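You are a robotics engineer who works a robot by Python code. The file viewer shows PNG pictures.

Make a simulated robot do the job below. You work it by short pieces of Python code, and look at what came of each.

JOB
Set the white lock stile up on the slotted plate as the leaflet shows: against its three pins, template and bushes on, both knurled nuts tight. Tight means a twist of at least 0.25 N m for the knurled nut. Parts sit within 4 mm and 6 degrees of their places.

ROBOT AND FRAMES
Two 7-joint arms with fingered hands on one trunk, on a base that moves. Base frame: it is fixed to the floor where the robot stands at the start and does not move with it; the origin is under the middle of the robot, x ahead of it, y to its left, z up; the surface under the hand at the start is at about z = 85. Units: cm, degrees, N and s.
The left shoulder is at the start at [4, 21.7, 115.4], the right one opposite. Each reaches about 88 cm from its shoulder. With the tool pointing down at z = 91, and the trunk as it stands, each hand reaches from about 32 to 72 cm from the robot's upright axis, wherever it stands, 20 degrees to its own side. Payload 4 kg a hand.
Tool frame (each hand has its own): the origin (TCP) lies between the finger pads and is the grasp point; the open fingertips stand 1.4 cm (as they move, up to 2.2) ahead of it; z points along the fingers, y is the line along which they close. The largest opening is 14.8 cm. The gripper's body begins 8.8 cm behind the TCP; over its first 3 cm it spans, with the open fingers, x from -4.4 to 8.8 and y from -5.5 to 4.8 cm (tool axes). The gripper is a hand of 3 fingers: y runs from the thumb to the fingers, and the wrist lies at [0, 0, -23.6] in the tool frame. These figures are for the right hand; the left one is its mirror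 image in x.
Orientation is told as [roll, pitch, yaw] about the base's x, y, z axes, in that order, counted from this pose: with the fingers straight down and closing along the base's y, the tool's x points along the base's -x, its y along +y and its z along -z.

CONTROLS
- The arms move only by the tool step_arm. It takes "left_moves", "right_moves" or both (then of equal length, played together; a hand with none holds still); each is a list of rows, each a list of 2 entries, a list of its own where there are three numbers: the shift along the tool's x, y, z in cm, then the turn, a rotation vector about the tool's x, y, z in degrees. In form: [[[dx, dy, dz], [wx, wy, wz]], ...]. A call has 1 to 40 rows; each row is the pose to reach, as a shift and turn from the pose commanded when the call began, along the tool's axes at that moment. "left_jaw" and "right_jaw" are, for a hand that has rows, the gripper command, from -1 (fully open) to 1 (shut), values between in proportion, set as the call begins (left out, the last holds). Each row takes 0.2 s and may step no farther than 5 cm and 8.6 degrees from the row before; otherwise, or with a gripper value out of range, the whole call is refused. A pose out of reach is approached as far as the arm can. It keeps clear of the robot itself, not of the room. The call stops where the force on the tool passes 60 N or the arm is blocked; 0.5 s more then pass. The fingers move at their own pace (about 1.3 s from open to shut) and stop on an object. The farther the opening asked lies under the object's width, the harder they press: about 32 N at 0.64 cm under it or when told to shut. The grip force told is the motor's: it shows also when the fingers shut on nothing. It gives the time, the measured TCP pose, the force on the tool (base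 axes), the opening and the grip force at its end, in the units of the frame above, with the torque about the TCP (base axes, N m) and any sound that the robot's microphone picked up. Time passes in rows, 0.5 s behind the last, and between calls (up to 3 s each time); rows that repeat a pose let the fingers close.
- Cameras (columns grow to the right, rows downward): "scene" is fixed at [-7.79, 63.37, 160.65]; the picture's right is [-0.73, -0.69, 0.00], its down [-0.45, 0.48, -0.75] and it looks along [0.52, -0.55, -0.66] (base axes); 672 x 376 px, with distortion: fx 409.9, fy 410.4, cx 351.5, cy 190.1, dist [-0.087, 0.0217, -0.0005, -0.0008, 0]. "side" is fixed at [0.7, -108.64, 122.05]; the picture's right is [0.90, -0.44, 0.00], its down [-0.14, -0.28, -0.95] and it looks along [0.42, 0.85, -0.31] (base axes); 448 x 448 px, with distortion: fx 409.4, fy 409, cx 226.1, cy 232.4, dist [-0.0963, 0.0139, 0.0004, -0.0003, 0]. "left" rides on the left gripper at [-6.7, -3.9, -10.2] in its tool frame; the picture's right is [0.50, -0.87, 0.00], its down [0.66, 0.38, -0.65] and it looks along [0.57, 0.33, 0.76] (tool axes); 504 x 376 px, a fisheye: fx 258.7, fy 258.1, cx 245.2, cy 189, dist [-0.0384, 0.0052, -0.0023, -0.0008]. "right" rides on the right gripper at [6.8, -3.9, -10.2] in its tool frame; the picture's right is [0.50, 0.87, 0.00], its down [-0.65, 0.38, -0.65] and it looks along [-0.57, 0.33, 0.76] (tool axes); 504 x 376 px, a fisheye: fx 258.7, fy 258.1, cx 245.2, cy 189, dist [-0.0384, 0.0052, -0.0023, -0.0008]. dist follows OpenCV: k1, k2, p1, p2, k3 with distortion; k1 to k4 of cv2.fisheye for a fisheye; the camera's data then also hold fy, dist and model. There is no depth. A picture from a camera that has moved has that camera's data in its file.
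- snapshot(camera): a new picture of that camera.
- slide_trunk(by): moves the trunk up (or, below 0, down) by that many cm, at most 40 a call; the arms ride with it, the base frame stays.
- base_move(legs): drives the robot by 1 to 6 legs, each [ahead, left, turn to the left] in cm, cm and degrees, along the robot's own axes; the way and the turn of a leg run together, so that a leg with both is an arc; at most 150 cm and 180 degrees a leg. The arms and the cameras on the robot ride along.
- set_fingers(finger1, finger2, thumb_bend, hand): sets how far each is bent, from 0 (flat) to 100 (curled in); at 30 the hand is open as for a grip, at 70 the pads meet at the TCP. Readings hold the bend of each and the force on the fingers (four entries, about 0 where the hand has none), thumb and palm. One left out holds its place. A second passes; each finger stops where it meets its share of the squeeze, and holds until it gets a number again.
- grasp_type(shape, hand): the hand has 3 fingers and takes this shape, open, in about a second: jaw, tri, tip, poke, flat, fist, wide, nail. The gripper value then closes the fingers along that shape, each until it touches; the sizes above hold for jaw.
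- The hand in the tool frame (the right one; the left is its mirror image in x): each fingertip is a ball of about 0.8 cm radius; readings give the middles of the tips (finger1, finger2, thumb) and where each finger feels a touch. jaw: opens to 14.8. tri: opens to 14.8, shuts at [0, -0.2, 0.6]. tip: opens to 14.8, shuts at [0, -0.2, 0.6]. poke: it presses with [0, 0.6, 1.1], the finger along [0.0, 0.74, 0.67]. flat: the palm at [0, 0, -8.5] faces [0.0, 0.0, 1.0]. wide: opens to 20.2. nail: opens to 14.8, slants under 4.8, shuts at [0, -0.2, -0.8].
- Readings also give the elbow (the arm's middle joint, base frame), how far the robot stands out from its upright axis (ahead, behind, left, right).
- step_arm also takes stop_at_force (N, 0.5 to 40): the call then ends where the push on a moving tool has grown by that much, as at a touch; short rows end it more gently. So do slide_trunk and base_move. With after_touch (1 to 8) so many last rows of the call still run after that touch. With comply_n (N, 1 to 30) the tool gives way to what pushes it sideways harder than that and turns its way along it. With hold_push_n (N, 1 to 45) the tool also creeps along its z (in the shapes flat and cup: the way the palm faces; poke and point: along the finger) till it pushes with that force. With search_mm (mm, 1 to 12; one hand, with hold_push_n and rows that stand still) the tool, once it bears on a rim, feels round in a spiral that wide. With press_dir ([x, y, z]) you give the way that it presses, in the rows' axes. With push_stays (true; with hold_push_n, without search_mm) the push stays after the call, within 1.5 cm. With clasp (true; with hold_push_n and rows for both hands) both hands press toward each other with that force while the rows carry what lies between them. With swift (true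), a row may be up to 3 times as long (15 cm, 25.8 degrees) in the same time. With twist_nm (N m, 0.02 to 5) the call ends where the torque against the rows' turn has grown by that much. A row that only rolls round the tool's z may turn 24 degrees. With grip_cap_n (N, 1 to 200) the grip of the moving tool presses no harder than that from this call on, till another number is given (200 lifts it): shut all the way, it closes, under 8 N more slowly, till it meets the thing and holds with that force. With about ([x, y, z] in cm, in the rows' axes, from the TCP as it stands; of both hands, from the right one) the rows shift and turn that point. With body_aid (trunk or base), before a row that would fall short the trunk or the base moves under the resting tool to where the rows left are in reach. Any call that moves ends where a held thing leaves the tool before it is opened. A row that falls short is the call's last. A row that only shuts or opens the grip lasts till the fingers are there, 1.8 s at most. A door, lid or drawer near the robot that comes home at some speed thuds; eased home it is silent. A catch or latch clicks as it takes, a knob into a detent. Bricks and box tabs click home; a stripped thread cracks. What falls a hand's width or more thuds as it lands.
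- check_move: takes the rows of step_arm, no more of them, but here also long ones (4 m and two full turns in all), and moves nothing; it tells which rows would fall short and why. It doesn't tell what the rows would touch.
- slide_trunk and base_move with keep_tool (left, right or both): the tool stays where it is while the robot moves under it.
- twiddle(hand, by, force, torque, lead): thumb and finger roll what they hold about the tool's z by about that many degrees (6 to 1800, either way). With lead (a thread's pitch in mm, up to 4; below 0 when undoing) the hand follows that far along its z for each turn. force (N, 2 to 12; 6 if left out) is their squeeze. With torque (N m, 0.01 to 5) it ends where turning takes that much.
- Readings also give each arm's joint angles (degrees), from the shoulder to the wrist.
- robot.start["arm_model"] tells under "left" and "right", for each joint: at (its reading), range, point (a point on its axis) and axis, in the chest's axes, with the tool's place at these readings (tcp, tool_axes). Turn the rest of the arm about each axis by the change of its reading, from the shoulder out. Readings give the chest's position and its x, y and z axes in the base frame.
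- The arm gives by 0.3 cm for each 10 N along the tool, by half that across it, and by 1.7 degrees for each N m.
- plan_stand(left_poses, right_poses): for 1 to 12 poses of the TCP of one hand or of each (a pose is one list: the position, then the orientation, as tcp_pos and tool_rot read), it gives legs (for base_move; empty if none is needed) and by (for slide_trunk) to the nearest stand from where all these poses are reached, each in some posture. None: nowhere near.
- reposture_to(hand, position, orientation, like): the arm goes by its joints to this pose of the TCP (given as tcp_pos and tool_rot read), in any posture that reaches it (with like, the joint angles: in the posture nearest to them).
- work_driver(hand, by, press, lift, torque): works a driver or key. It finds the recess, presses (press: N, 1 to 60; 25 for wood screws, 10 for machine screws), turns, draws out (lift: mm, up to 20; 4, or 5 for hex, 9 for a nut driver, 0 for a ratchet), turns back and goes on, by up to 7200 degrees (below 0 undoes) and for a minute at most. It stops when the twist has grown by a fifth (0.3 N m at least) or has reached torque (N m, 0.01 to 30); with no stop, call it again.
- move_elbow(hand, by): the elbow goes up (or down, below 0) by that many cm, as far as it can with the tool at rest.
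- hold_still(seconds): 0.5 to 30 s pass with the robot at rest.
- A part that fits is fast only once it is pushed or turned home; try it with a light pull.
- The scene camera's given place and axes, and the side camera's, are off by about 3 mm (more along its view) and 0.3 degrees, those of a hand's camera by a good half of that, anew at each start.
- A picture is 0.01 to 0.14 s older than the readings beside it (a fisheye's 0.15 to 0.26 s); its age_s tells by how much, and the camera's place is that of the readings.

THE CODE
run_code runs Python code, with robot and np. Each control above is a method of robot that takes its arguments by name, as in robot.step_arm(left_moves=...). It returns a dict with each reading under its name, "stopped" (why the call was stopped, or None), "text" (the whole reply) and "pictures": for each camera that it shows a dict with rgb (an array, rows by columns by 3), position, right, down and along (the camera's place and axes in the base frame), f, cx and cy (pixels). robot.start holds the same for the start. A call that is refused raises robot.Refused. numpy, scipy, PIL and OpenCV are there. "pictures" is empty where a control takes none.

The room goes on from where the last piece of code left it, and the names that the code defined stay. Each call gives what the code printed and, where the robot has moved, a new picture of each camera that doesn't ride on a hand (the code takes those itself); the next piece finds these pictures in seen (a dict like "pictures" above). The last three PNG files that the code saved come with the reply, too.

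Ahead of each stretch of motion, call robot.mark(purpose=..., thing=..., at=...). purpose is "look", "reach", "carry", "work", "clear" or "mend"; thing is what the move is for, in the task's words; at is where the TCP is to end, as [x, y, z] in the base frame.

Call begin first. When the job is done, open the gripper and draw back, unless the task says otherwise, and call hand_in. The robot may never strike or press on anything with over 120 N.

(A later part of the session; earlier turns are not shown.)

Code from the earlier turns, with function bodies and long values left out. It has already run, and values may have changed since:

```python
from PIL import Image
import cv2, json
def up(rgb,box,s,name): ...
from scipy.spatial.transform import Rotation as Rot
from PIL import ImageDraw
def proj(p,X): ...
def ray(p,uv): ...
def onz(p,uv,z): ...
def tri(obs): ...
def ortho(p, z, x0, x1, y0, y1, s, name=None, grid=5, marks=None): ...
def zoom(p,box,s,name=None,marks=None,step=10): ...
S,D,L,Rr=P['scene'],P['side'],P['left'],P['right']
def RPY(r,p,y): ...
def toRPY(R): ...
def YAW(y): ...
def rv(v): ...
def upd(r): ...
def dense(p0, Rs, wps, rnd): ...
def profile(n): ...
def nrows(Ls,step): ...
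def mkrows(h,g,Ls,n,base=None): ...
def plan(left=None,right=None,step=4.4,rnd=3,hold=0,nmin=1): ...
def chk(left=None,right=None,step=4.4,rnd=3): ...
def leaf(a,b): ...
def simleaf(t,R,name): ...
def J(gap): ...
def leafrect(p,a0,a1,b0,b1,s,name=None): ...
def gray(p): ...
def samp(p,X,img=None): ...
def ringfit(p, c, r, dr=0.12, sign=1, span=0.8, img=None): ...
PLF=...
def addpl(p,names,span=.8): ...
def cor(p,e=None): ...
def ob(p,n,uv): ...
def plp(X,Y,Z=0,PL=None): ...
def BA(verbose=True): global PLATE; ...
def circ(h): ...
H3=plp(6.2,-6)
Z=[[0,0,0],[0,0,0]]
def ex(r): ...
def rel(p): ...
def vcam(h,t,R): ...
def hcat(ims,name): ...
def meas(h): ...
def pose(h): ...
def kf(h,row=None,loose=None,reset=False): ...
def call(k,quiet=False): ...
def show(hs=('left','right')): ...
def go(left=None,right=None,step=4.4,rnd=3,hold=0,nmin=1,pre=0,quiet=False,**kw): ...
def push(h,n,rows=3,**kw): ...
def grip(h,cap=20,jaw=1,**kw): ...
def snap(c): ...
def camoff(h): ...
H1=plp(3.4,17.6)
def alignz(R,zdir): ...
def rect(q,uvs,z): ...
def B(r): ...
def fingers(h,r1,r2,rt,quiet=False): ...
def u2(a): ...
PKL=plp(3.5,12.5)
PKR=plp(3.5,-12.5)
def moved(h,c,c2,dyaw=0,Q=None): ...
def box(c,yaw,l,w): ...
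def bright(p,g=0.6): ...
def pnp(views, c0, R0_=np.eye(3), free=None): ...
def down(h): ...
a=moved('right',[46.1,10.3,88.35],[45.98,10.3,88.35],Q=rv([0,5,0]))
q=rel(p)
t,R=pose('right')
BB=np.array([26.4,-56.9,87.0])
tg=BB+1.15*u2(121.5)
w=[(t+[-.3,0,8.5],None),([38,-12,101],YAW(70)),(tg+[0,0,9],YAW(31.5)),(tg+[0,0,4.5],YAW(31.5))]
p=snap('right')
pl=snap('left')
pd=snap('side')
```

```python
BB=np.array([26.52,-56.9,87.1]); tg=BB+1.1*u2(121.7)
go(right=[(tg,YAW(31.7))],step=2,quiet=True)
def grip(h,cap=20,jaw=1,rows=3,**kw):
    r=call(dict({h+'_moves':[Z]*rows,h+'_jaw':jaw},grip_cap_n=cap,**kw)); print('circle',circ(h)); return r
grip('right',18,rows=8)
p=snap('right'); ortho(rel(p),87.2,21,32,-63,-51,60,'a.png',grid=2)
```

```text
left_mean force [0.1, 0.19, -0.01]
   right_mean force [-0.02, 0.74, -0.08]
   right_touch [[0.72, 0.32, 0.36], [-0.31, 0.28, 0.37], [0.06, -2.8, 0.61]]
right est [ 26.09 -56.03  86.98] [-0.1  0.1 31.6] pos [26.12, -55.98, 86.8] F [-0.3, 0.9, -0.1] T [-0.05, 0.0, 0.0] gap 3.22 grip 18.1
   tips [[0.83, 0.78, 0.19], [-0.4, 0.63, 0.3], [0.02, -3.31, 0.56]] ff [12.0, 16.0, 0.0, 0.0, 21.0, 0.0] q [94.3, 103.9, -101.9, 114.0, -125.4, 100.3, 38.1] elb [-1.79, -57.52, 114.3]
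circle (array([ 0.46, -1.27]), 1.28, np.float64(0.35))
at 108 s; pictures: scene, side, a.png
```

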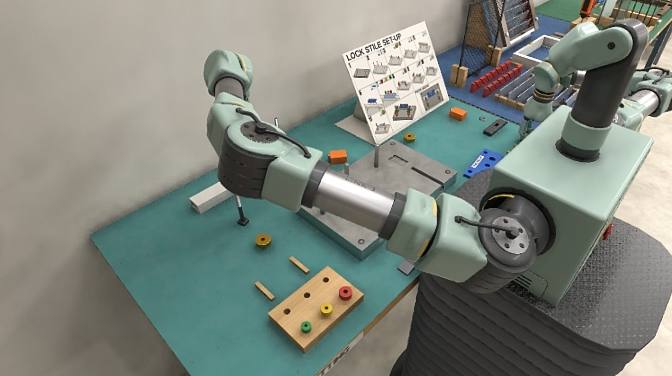

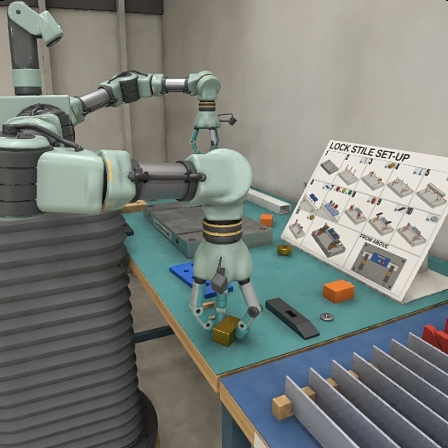

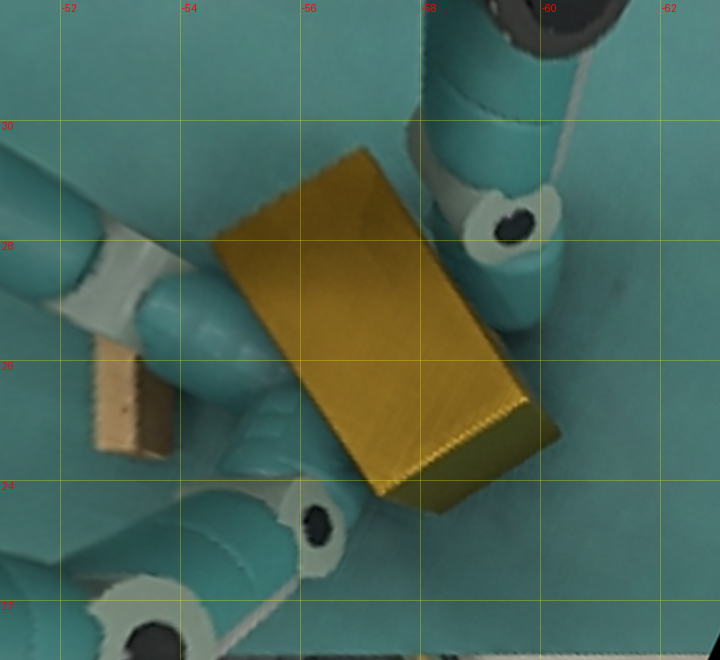

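```python
t,R=pose('right')
tg=np.array([PKR[0],PKR[1]+1.25,92.2])
robot.mark(purpose='carry',thing='second brass block',at=[tg[0],tg[1],90.4])
go(right=[(t+[0,0,8],None),(tg+[-1,-2,4],YAW(0)),(tg,YAW(0))],step=4,rnd=4,hold=1)
p=snap('right'); t,R=pose('right')
zoom(bright(rel(p)),(140,80,290,220),8,'a.png',marks=box(PKR,0,5.12,3.12))
```

```text
right_touch [[0.95, 0.09, 0.54], [-0.26, 0.12, 0.44], [-0.04, -3.04, 0.58]]
right est [ 48.08 -13.69  92.13] [-0.2  0.2  0.3] pos [48.05, -13.69, 92.12] F [-0.4, -0.4, -3.4] T [0.04, -0.01, 0.02] gap 3.23 grip 17.8
   tips [[1.01, 0.5, 0.3], [-0.37, 0.63, 0.28], [0.04, -3.43, 0.57]] ff [10.9, 14.3, 0.1, 0.1, 22.6, 0.1] q [87.8, 33.0, -85.6, 105.5, -129.1, 114.9, 124.1] elb [36.34, -38.92, 114.4]
at 112 s; pictures: scene, side, a.png
```

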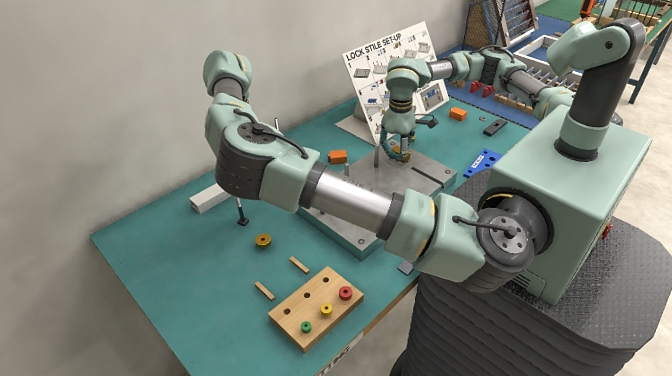

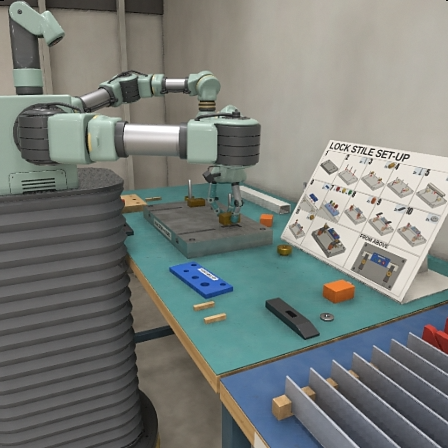

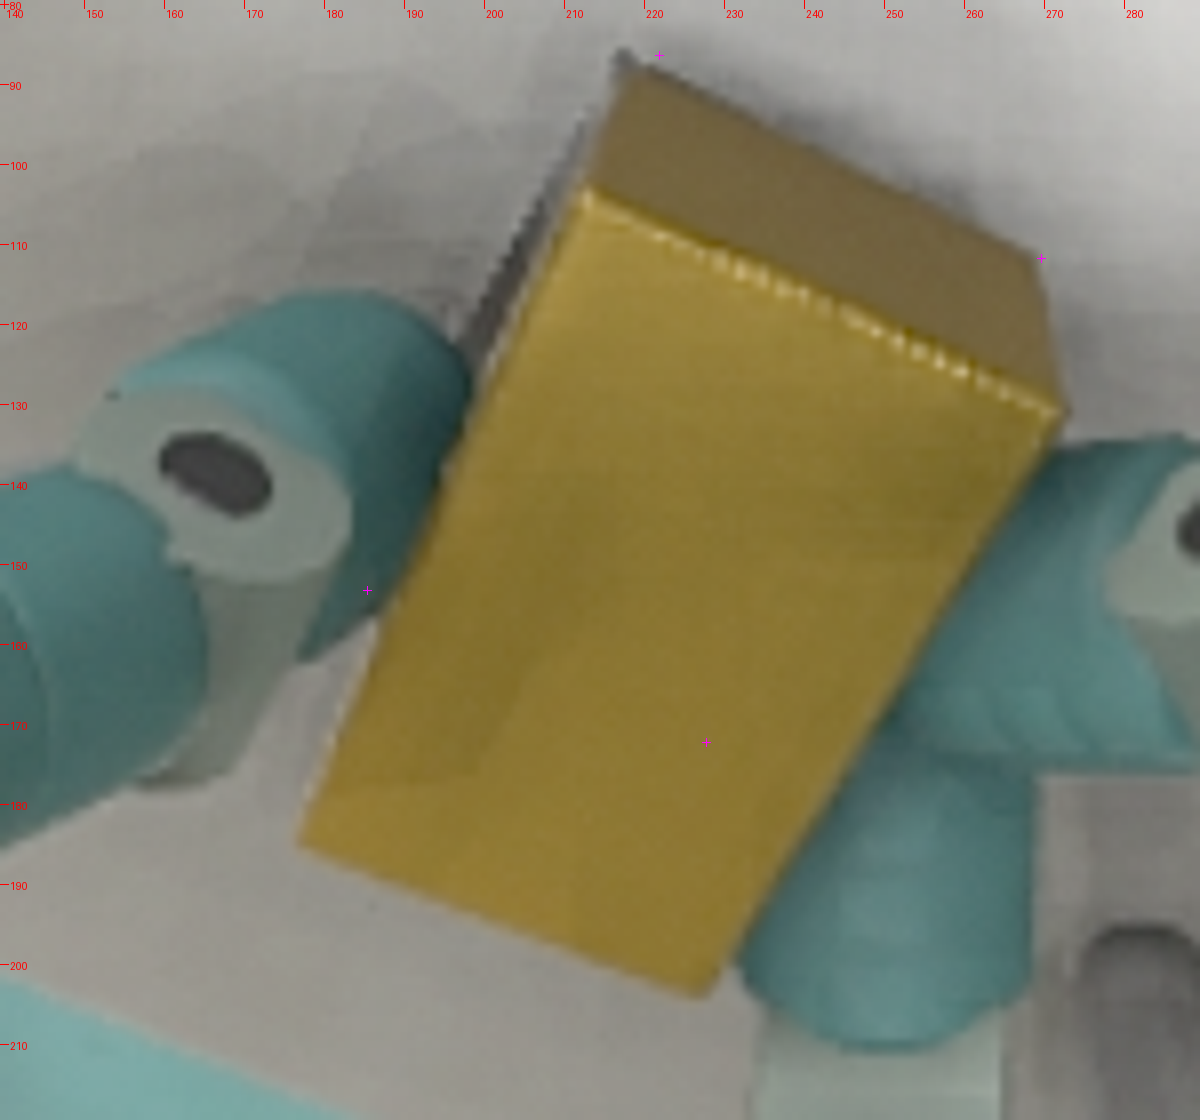

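```python
q=rel(p)
for H in(2.4,2.5):
    c,Rb=pnp([(q,[((-2.48,-1.48,H-.02),(212.3,103.6)),((-2.48,1.48,H-.02),(272.6,131)),((2.48,1.48,H-.02),(228,204.5)),((2.48,-1.48,H-.02),(176.2,185.2)),((-2.5,-1.48,.04),(218.3,88.6)),((-2.5,1.48,.04),(268.7,111.7))])],[48.3,-15,90])
print(onz(q,(217,85.3),88.85),onz(q,(196.5,121.5),88.85),onz(q,(212.5,93.5),88.85), box(PKR,0,5.12,3.12)[2])
print(onz(q,(282.5,200),88.85),H3)
zoom(bright(q),(0,0,504,376),2.5,'a.png',marks=box(PKR,0,5.12,3.12)+[plp(f[0],f[1]) for f in PLF.values()]+box(plp(0,0),0,24,40),step=50)
```

```text
ctr [ 47.92 -15.1   90.03] rotvec [ 1.4 -1.8  3.8] res 0.6
ctr [ 47.95 -15.07  89.9 ] rotvec [ 1.6 -2.2  3.8] res 0.6
[ 45.74540986 -16.79607875  88.85      ] [ 48.36215246 -16.82339734  88.85      ] [ 46.30736143 -16.7875118   88.85      ] [ 45.6754737  -16.51959224  88.85402518]
[51.02503201 -8.72569636 88.85      ] [50.93070744 -8.45761446 88.85402518]
at 112 s; pictures: a.png
```

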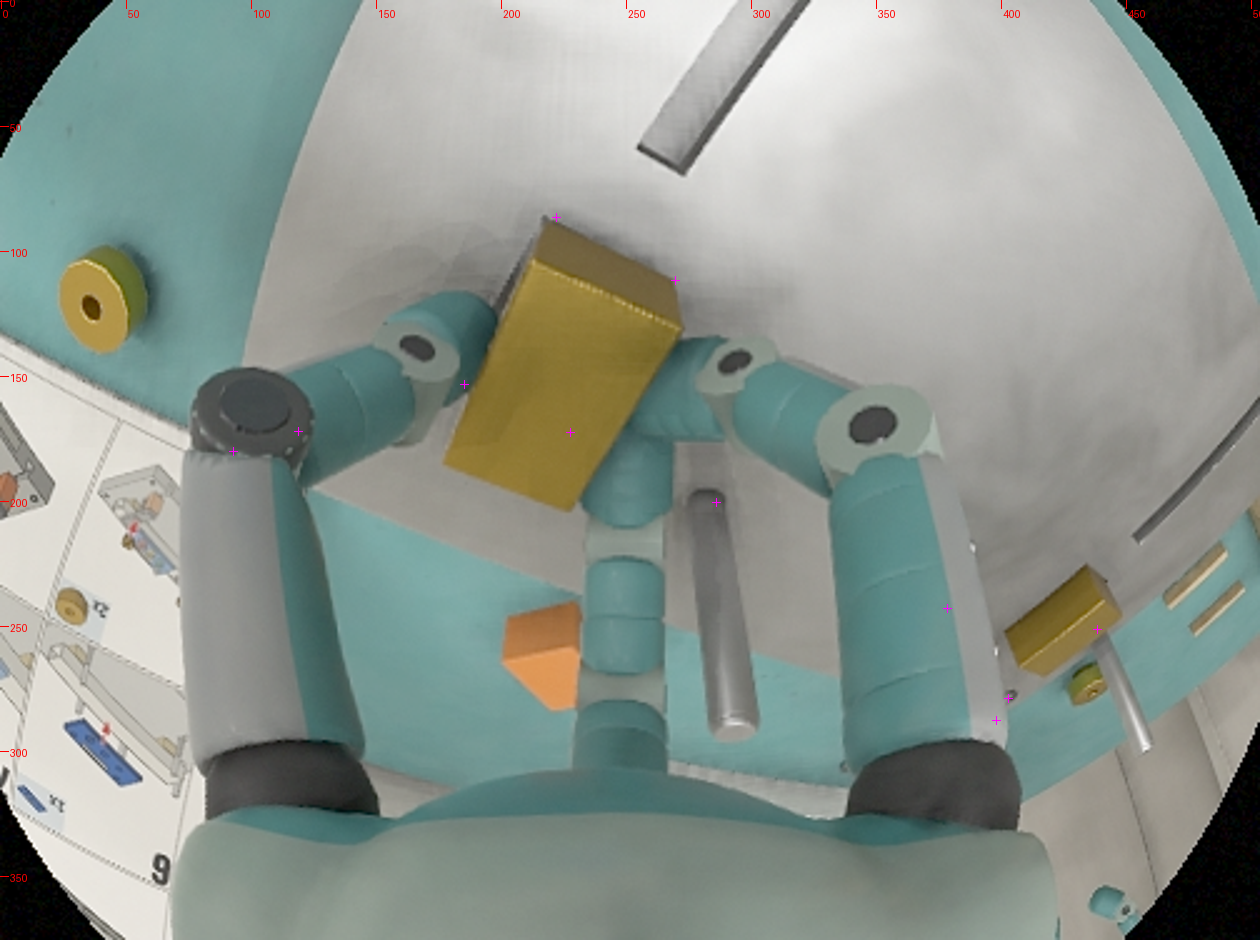

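```python
Q=rv([0,0,-.4])@rv([1.5,-2.0,3.8]).T
go(right=[moved('right',[47.93,-15.09,89.97],[48.30,-15.25,89.15],Q=Q)],step=1.5,hold=1)
p=snap('right'); q=rel(p)
zoom(bright(q),(190,75,280,140),12,'a.png')
```

```text
right_touch [[0.98, 0.09, 0.48], [-0.34, 0.11, 0.51], [0.06, -3.07, 0.63]]
right est [ 48.66 -13.72  91.28] [-1.7  2.1 -3.9] pos [48.69, -13.62, 91.29] F [0.3, 0.0, -2.7] T [0.03, 0.01, 0.01] gap 3.23 grip 17.9
   tips [[1.01, 0.5, 0.3], [-0.37, 0.63, 0.28], [0.04, -3.43, 0.57]] ff [10.9, 14.3, 0.0, 0.0, 22.5, 0.0] q [87.5, 31.5, -86.5, 101.9, -129.3, 116.2, 125.7] elb [36.88, -38.33, 114.19]
at 113 s; pictures: scene, side, a.png
```

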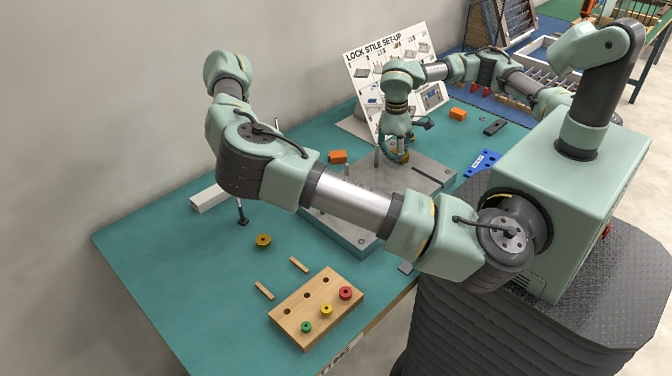

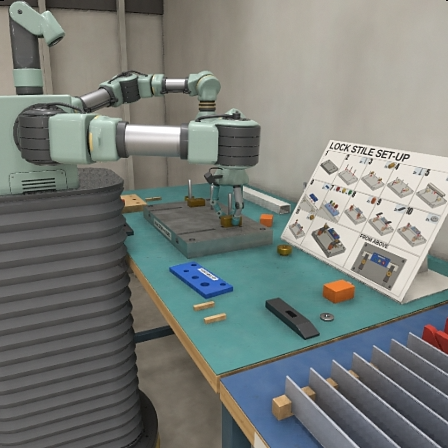

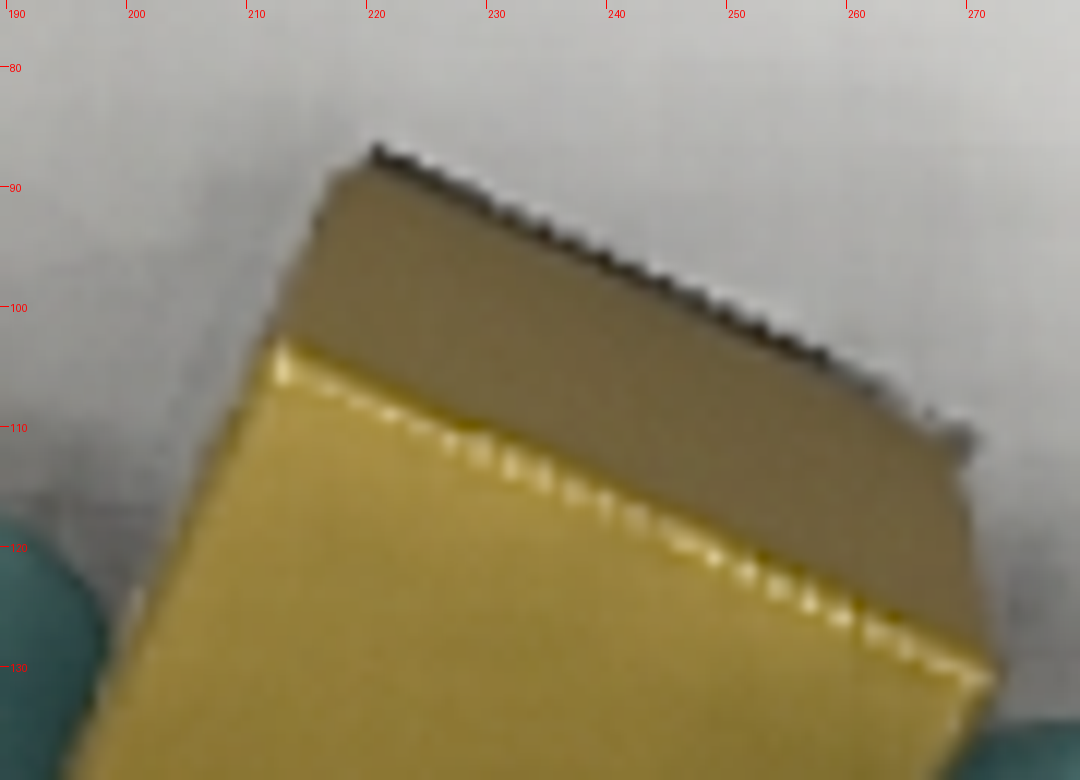

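```python
a,b=onz(q,(220.6,86.0),88.85),onz(q,(272,110.4),88.85); c,d=onz(q,(217.9,87.3),89.15),onz(q,(269.7,112),89.15)
print(a,b,c,d)
e=(a+b)/2+[.05,0,0]-(c+d)/2; e[2]=0; print(e)
t,R=pose('right')
go(right=[(t+e,None),(t+e+[0,0,-1.1],None)],step=0.2,stop_at_force=6,rnd=.02)
p=snap('right'); q=rel(p)
zoom(bright(q),(170,75,290,210),7,'a.png')
```

```text
[ 45.74940417 -16.53892808  88.85      ] [ 45.80484229 -13.4510533   88.85      ] [ 45.78622427 -16.64483849  89.15      ] [ 45.8564232 -13.593629   89.15     ]
[0.0057995  0.12424306 0.        ]
STOPPED stopped in row 8 (right hand): the force on the tool changed by as much as was asked; the commanded pose now l
   right_touch [[0.86, 0.14, 0.53], [-0.27, 0.08, 0.49], [0.02, -2.96, 0.56]]
right est [ 48.62 -13.63  90.55] [-1.8  2.1 -4. ] pos [48.54, -13.61, 90.55] F [0.5, 1.6, 0.3] T [0.01, 0.03, 0.05] gap 3.25 grip 17.5
   tips [[0.99, 0.66, 0.14], [-0.37, 0.63, 0.28], [0.04, -3.43, 0.57]] ff [11.7, 14.6, 0.0, 0.0, 22.4, 0.1] q [86.7, 31.3, -86.8, 101.8, -129.7, 115.7, 126.0] elb [36.94, -37.92, 113.57]
at 115 s; pictures: scene, side, a.png
```

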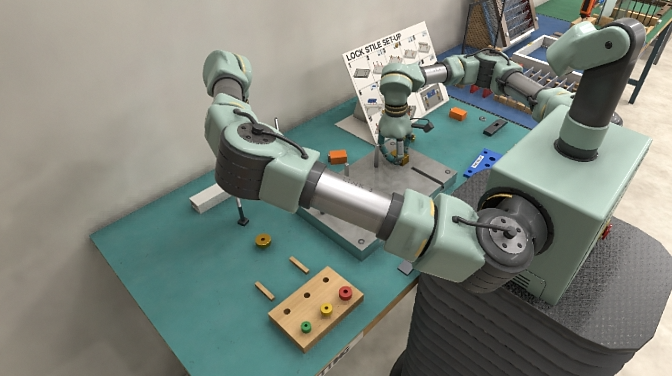

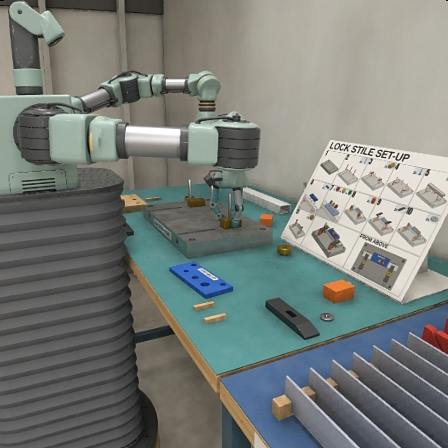

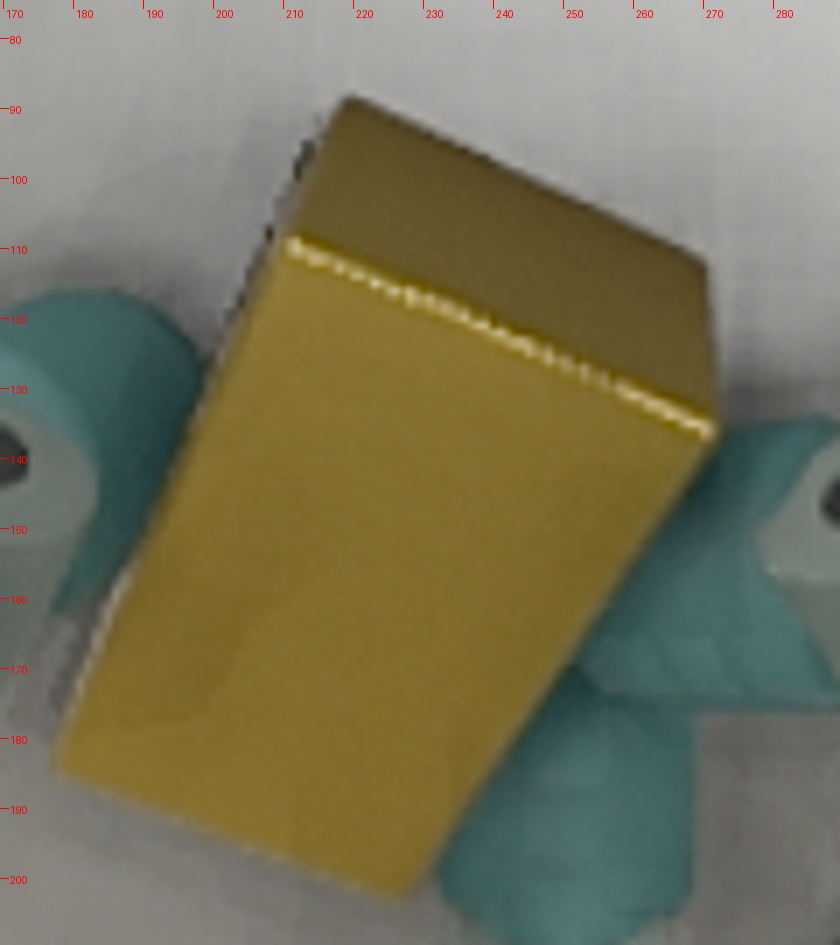

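```python
c,Rb=pnp([(q,[((-2.48,-1.48,2.43),(210,109)),((-2.48,1.48,2.43),(272.2,136.3)),((2.48,1.48,2.43),(227.6,203.6)),((2.48,-1.48,2.43),(176.5,184.3)),((-2.5,-1.48,.04),(219.3,87.7)),((-2.5,1.48,.04),(270.5,111.5))])],[48.3,-15,89])
print(onz(q,(219.3,87.7),88.89),onz(q,(270.5,111.5),88.89),onz(q,(212,96),88.85),onz(q,(202.5,118),88.85))
```

```text
ctr [ 48.11 -15.06  88.56] rotvec [-0.   6.5 -0.4] res 0.8
[ 45.60546441 -16.48417928  88.89      ] [ 45.64202112 -13.59207072  88.89      ] [ 46.1808995 -16.6399166  88.85     ] [ 47.52888742 -16.61938611  88.85      ]
at 115 s; pictures: none, as the robot has not moved
```

```python
a=moved('right',[45.6,-15.06,88.85],[45.78,-15.06,88.85]); 
b=(a[0]+[-.12,0,-.1],rv([0,-4,0])@a[1])
go(right=[a,b],step=0.7,rnd=.01,nmin=6,hold=3,hold_push_n=7,press_dir=down('right'))
p=snap('right'); q=rel(p)
zoom(bright(q),(170,75,290,210),7,'a.png')
```

```text
left_mean force [-0.16, -0.4, 0.18]
   right_mean force [-0.87, 1.46, 2.93]
   right_touch [[0.86, 0.1, 0.7], [-0.28, 0.13, 0.55], [-0.02, -2.91, 0.6]]
right est [ 48.66 -13.66  90.58] [-1.5 -1.8 -4.1] pos [48.6, -13.73, 90.58] F [-1.3, 1.3, 1.7] T [0.01, 0.09, 0.03] gap 3.27 grip 18.2
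   tips [[1.0, 0.63, 0.28], [-0.37, 0.63, 0.28], [0.04, -3.43, 0.57]] ff [12.0, 15.8, 0.1, 0.0, 24.1, 0.0] q [86.2, 32.3, -86.5, 105.4, -132.6, 114.3, 129.2] elb [36.48, -38.81, 113.57]
at 117 s; pictures: scene, side, a.png
```

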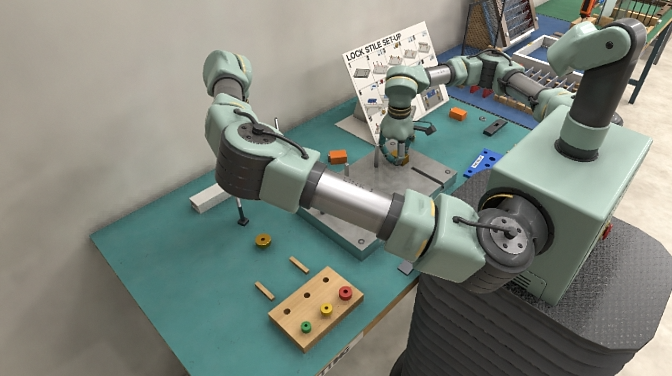

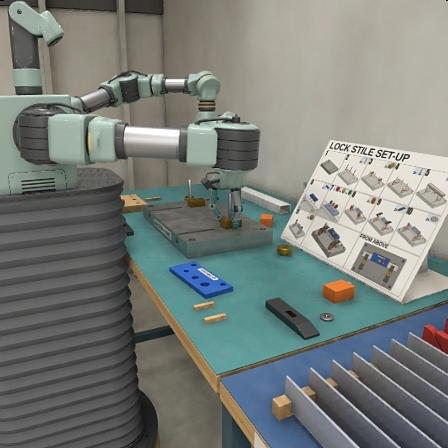

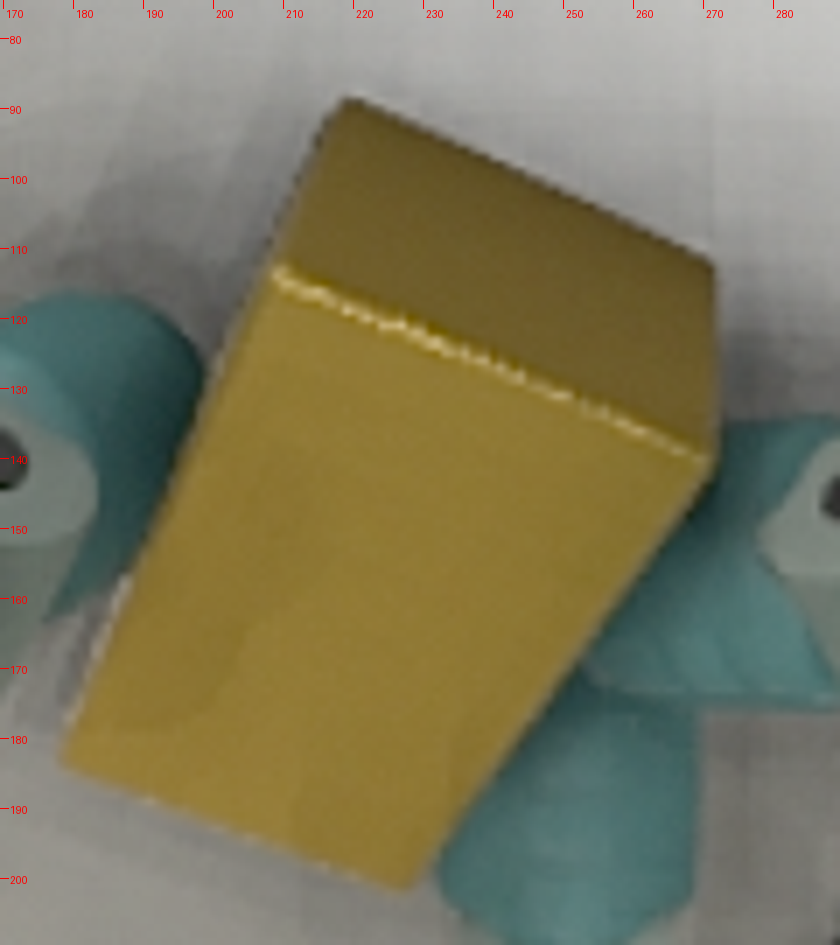

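```python
t,R=pose('right')
go(right=[(t+[.33,.05,0],None)],step=0.1,hold=4,hold_push_n=5,press_dir=down('right'))
p=snap('right'); q=rel(p)
zoom(bright(q),(170,75,290,210),7,'a.png')
```

```text
left_mean force [0.05, -0.21, 0.05]
   right_mean force [-3.01, -0.31, -0.86]
   right_touch [[1.01, 0.01, 0.57], [-0.28, 0.09, 0.56], [0.08, -2.99, 0.55]]
right est [ 48.95 -13.64  90.5 ] [-1.5 -1.8 -4.1] pos [48.83, -13.72, 90.5] F [-3.7, 0.0, 1.3] T [-0.01, -0.03, -0.06] gap 3.27 grip 17.7
   tips [[1.0, 0.52, 0.37], [-0.35, 0.57, 0.2], [0.04, -3.43, 0.57]] ff [10.2, 15.7, 0.0, 0.1, 24.9, 0.1] q [86.1, 32.1, -86.5, 104.9, -132.8, 114.0, 129.1] elb [36.65, -38.55, 113.18]
at 119 s; pictures: scene, side, a.png
```

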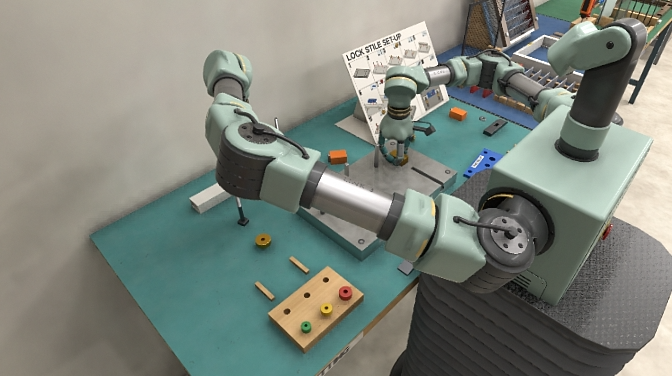

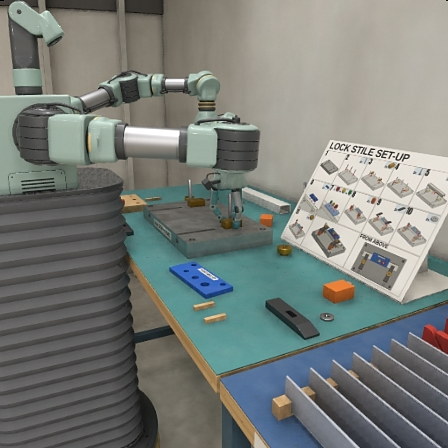

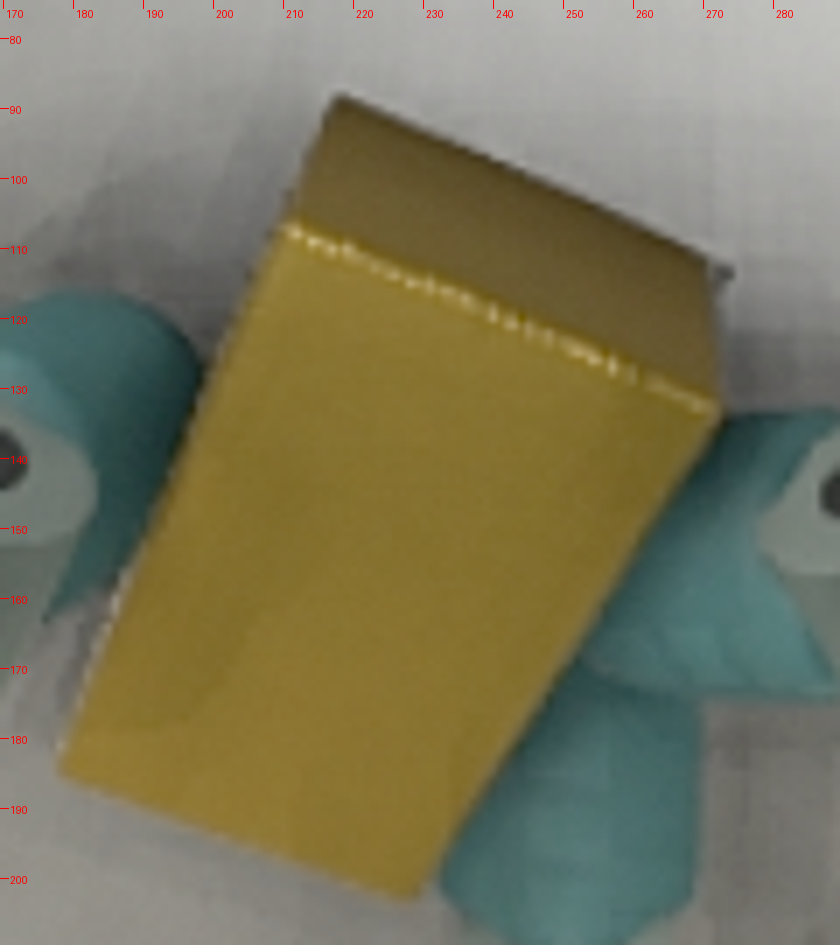

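```python
def planeview(p,O,U,V,w,h,s,name=None,grid=1):
    O,U,V=map(lambda a:np.array(a,float),(O,U,V))
    aa=(np.arange(int(w*s))+.5)/s; bb=(np.arange(int(h*s))+.5)/s
    X=O+aa[None,:,None]*U+bb[:,None,None]*V
    Uv=proj(p,X).astype(np.float32)
    im=Image.fromarray(cv2.remap(p['rgb'],Uv[...,0],Uv[...,1],cv2.INTER_CUBIC)); d=ImageDraw.Draw(im,'RGBA')
    if grid:
        for a in np.arange(0,w,grid): d.line([(a*s,0),(a*s,h*s)],fill=(255,255,0,50)); d.text((a*s+2,0),f'{a:g}',fill=(255,0,0,255))
        for b in np.arange(0,h,grid): d.line([(0,b*s),(w*s,b*s)],fill=(255,255,0,50)); d.text((0,b*s+2),f'{b:g}',fill=(255,0,0,255))
    if name: im.save(name)
    return im
ps=snap('scene'); pd=snap('side'); pl=snap('left')
ims=[planeview(bright(cor(q)),[32.73,y+3,89.85],[0,-1,0],[0,0,-1],6,6,60) for q,y in((S,10.04),(ps,-14.96),(D,-14.96),(D,10.04))]
hcat(ims,'a.png')
hcat([ortho(bright(rel(pl)),85.5,60,67,25.5,32.5,80,grid=1),ortho(bright(cor(S)),85.5,60,67,25.5,32.5,60,grid=1),ortho(bright(cor(S)),85.5,80.5,87.5,-2.5,4.5,60,grid=1)],'b.png')
hcat([zoom(bright(cor(S)),(262,110,300,155),16),zoom(bright(cor(S)),(225,188,260,230),16)],'c.png')
```

```text
at 119 s; pictures: a.png, b.png, c.png
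```

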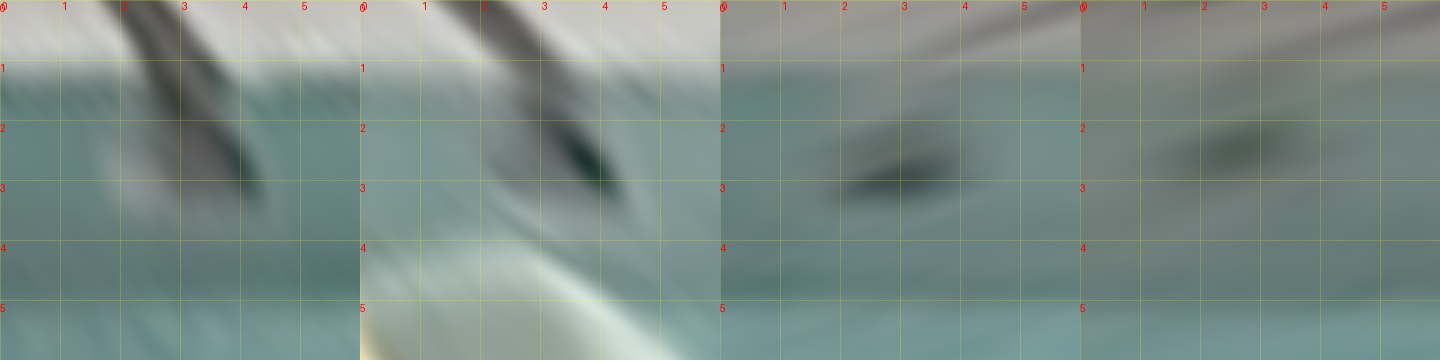

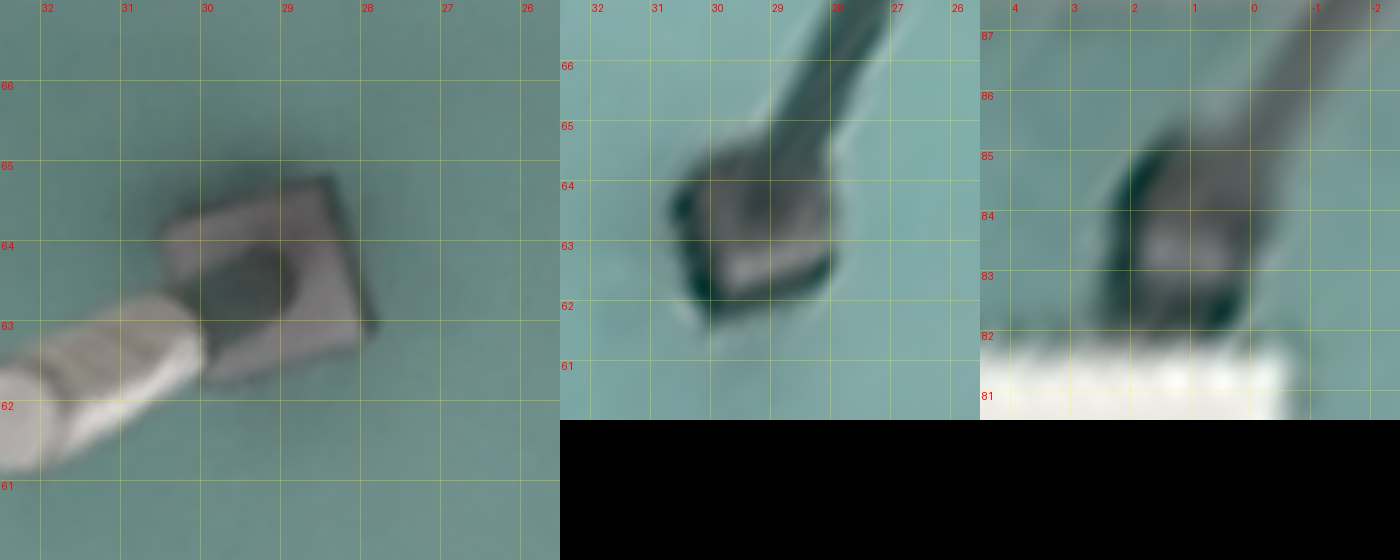

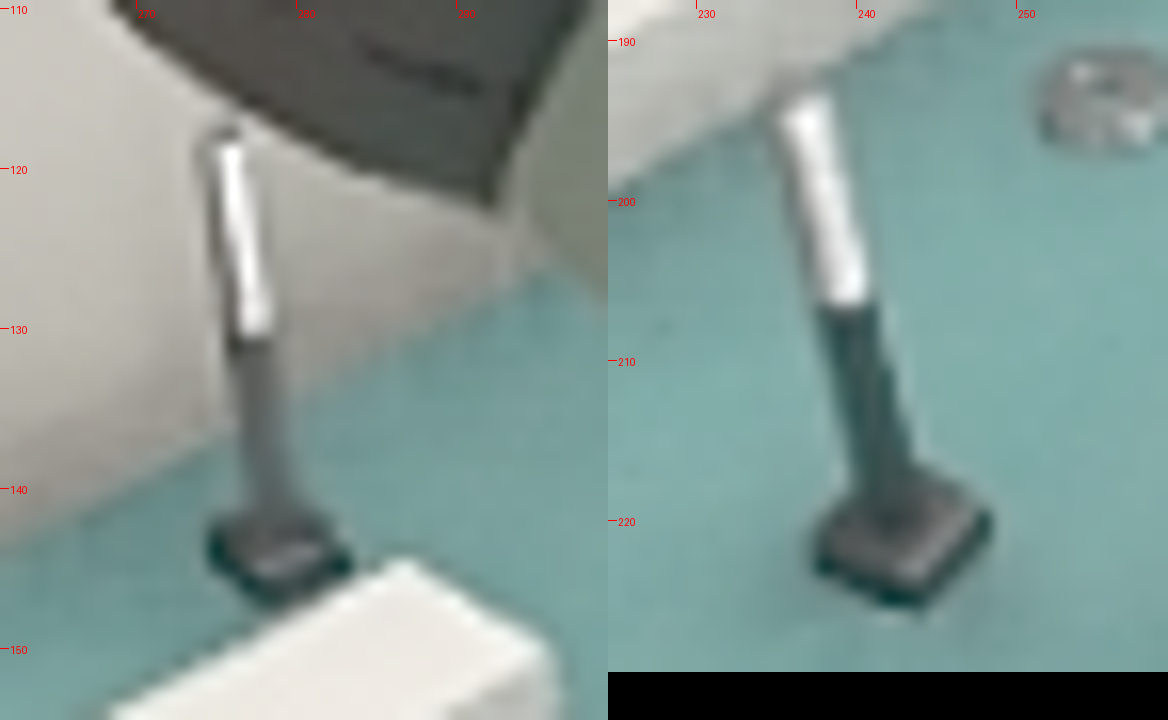

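```python
print(onz(cor(S),(276,135),84.85),onz(cor(S),(180,186),84.85))
print(onz(rel(pl),(192.7,88.4),94.9))
BF=np.array([83.7,0.95,93.0])
def TILT(az,th,roll=0): return rv([0,0,az])@rv([0,-th,0])@YAW(roll)
t,R=pose('right')
for az,th in((10,55),(10,62),(10,68),(0,65),(16,62)):
    Rg=TILT(az,th); tg=BF-Rg@np.array([0,-.5,.6])
    print(az,th); 
    r=robot.check_move(**plan(right=[(t+[0,0,9],None),([64,-7,105],TILT(az,45)),(tg-Rg[:,2]*5,Rg),(tg,Rg)])); print(r['text'][:400])
```

```text
[89.1772508  -2.13972479 84.85      ] [88.74912704 33.3894214  84.85      ]
[63.64351452 29.51811087 94.9       ]
10 55
every row is in reach
right fingertips at the last pose, as now bent (base frame): [[82.7, 1.9, 92.2], [83.4, 2.1, 93.3], [84.2, -1.8, 92.9]]
10 62
every row is in reach
right fingertips at the last pose, as now bent (base frame): [[82.8, 1.9, 92.2], [83.4, 2.1, 93.3], [84.2, -1.9, 92.9]]
10 68
right hand would fall short: row 12, 13, 14 (row 12: joint 5, 7 at its end (1 is at the shoulder); short by 0.9 cm and 2.0 degrees; another posture of the arm reaches the last pose; with body_aid the robot looks for a place from which the rows are in reach)
right fingertips at the last pose, as now bent (base frame): [[82.9, 1.9, 92.1], [83.3, 2.1, 93.3], [84.2, -1.8, 92.9]]
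0 65
every row is in reach
right fingertips at the last pose, as now bent (base frame): [[83.0, 2.0, 92.1], [83.5, 2.1, 93.3], [83.7, -1.9, 92.9]]
16 62
every row is in reach
right fingertips at the last pose, as now bent (base frame): [[82.7, 1.8, 92.2], [83.3, 2.0, 93.3], [84.5, -1.8, 92.9]]
at 119 s; pictures: scene, side
```

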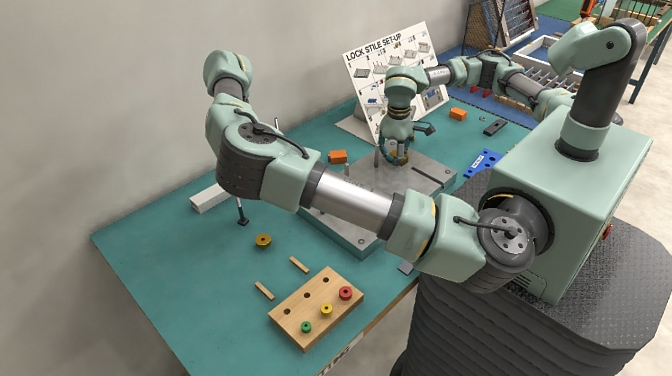

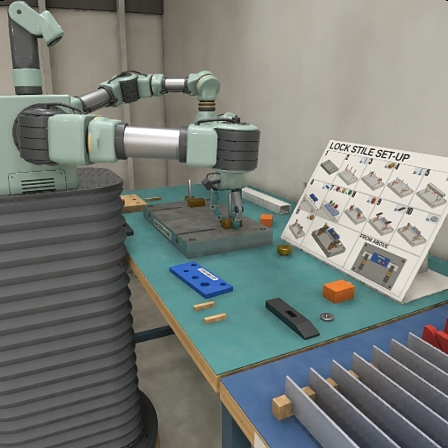

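```python
def rowsof(h,wps):
    p0,Rs=pose(h); out=[]; Rl=Rs
    for p,R in wps:
        R=Rl if R is None else R; Rl=R
        out.append([[float(x) for x in Rs.T@(np.array(p,float)-p0)],[float(x) for x in np.degrees(Rot.from_matrix(Rs.T@R).as_rotvec())]])
    return out
def chkw(left=None,right=None):
    k={}
    if left: k['left_moves']=rowsof('left',left)
    if right: k['right_moves']=rowsof('right',right)
    r=robot.check_move(**k); print('\n'.join(l[:420] for l in r['text'].split('\n') if 'fingertips' not in l)); return r
t,R=pose('right')
for az,th in((10,55),(0,58),(10,50)):
    Rg=TILT(az,th); tg=BF-Rg@np.array([0,-.5,.6]); print(az,th)
    chkw(right=[(t+[0,0,9],None),([64,-7,105],TILT(az,42)),(tg-Rg[:,2]*5,Rg),(tg,Rg),(tg+[-2,0,8],Rg),([60,-12,109],TILT(az+35,th)),([31,-15,103],TILT(az+100,th)),([31,-15,95.5],TILT(az+100,th)),([42.7,-15,95.5],TILT(az+100,th)),([42.7,-20,100],TILT(az+100,th))])
for y in(-72.5,17.5):
    chkw(left=[([63.5,29.3,98],YAW(y)),([63.5,29.3,94],YAW(y)),([60,29.3,100],YAW(y)),([31,20,100],YAW(y-17.5)),([31,10,96],YAW(y-17.5)),([42.7,10,96],YAW(y-17.5))])
```

```text
10 55
every row is in reach
0 58
every row is in reach
10 50
every row is in reach
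every row is in reach
every row is in reach
at 119 s; pictures: scene, side
```

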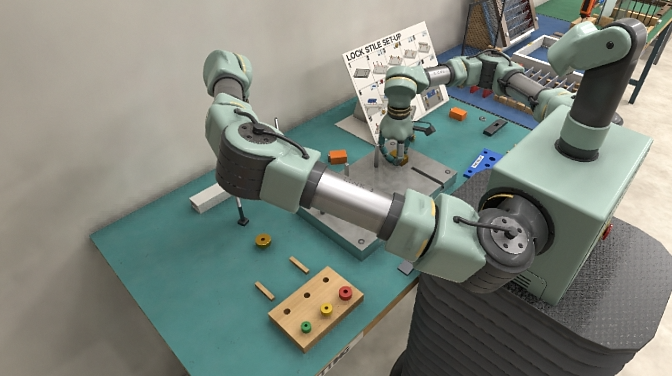

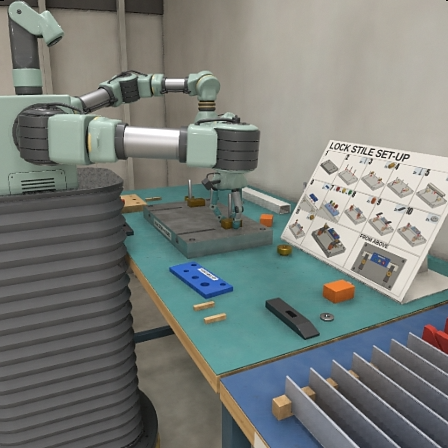

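```python
t,R=pose('right')
Rg=TILT(5,56); tg=BF-Rg@np.array([0,-.5,.6])
BN=np.array([63.5,29.3,94.9]); 
robot.mark(purpose='reach',thing='T-bolts',at=(BN+.5*u2(17.5)+[0,0,-1]).tolist())
go(right=[(t+[0,-.5,9],None),([64,-7,105],TILT(5,42)),(tg-Rg[:,2]*4.5,Rg)],left=[(BN+.5*u2(17.5)+[0,0,5],YAW(-72.5)),(BN+.5*u2(17.5)+[0,0,2.2],YAW(-72.5))],pre=2,right_jaw=J(6.6),step=4,hold=1)
fingers('left',1.6,1.6,2.7,quiet=True)
pl=snap('left'); pr=snap('right'); ps=snap('scene')
hcat([zoom(bright(rel(pl)),(200,60,300,190),7),zoom(bright(rel(pr)),(170,0,320,240),4)],'a.png')
zoom(rel(pr),(0,0,504,376),2.5,'b.png',step=50)
```

```text
left estimate reset [-0.02 -0.02  0.46] [ 0.3 -0.3  1.9]
   left hand out of reach, approached as far as the arm can row 16 (row 16: joint 7 at its end (1 is at the shoulder); short by 1.2 cm and 2.0 degrees)
left est [63.85 29.37 99.48] [  0.4   0.2 -70.6] pos [63.85, 29.37, 99.48] F [0.6, 0.0, 0.8] T [0.0, -0.02, 0.02] gap 4.01 grip 0.0
   tips [[-2.39, 1.3, 0.63], [2.41, 1.35, 0.62], [-0.06, -2.82, 0.62]] ff [0.0, 0.0, 0.0, 0.1, 0.0, 0.0] q [110.2, 27.7, -122.1, 54.9, -93.5, 99.1, -170.4] elb [35.95, 36.59, 125.41]
right est [78.52  0.73 96.26] [  0.1 -55.3   4.8] pos [78.36, 0.67, 96.32] F [0.2, 0.0, -0.2] T [-0.03, 0.01, 0.01] gap 6.6 grip 0.0
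   tips [[3.45, 2.07, 0.56], [-3.49, 2.14, 0.56], [-0.06, -4.16, 0.59]] ff [0.1, 0.0, 0.0, 0.1, 0.1, 0.1] q [85.8, 6.2, -92.7, 62.3, -161.3, 65.5, 142.3] elb [40.24, -22.57, 112.62]
at 127 s; pictures: scene, side, a.png, b.png
```

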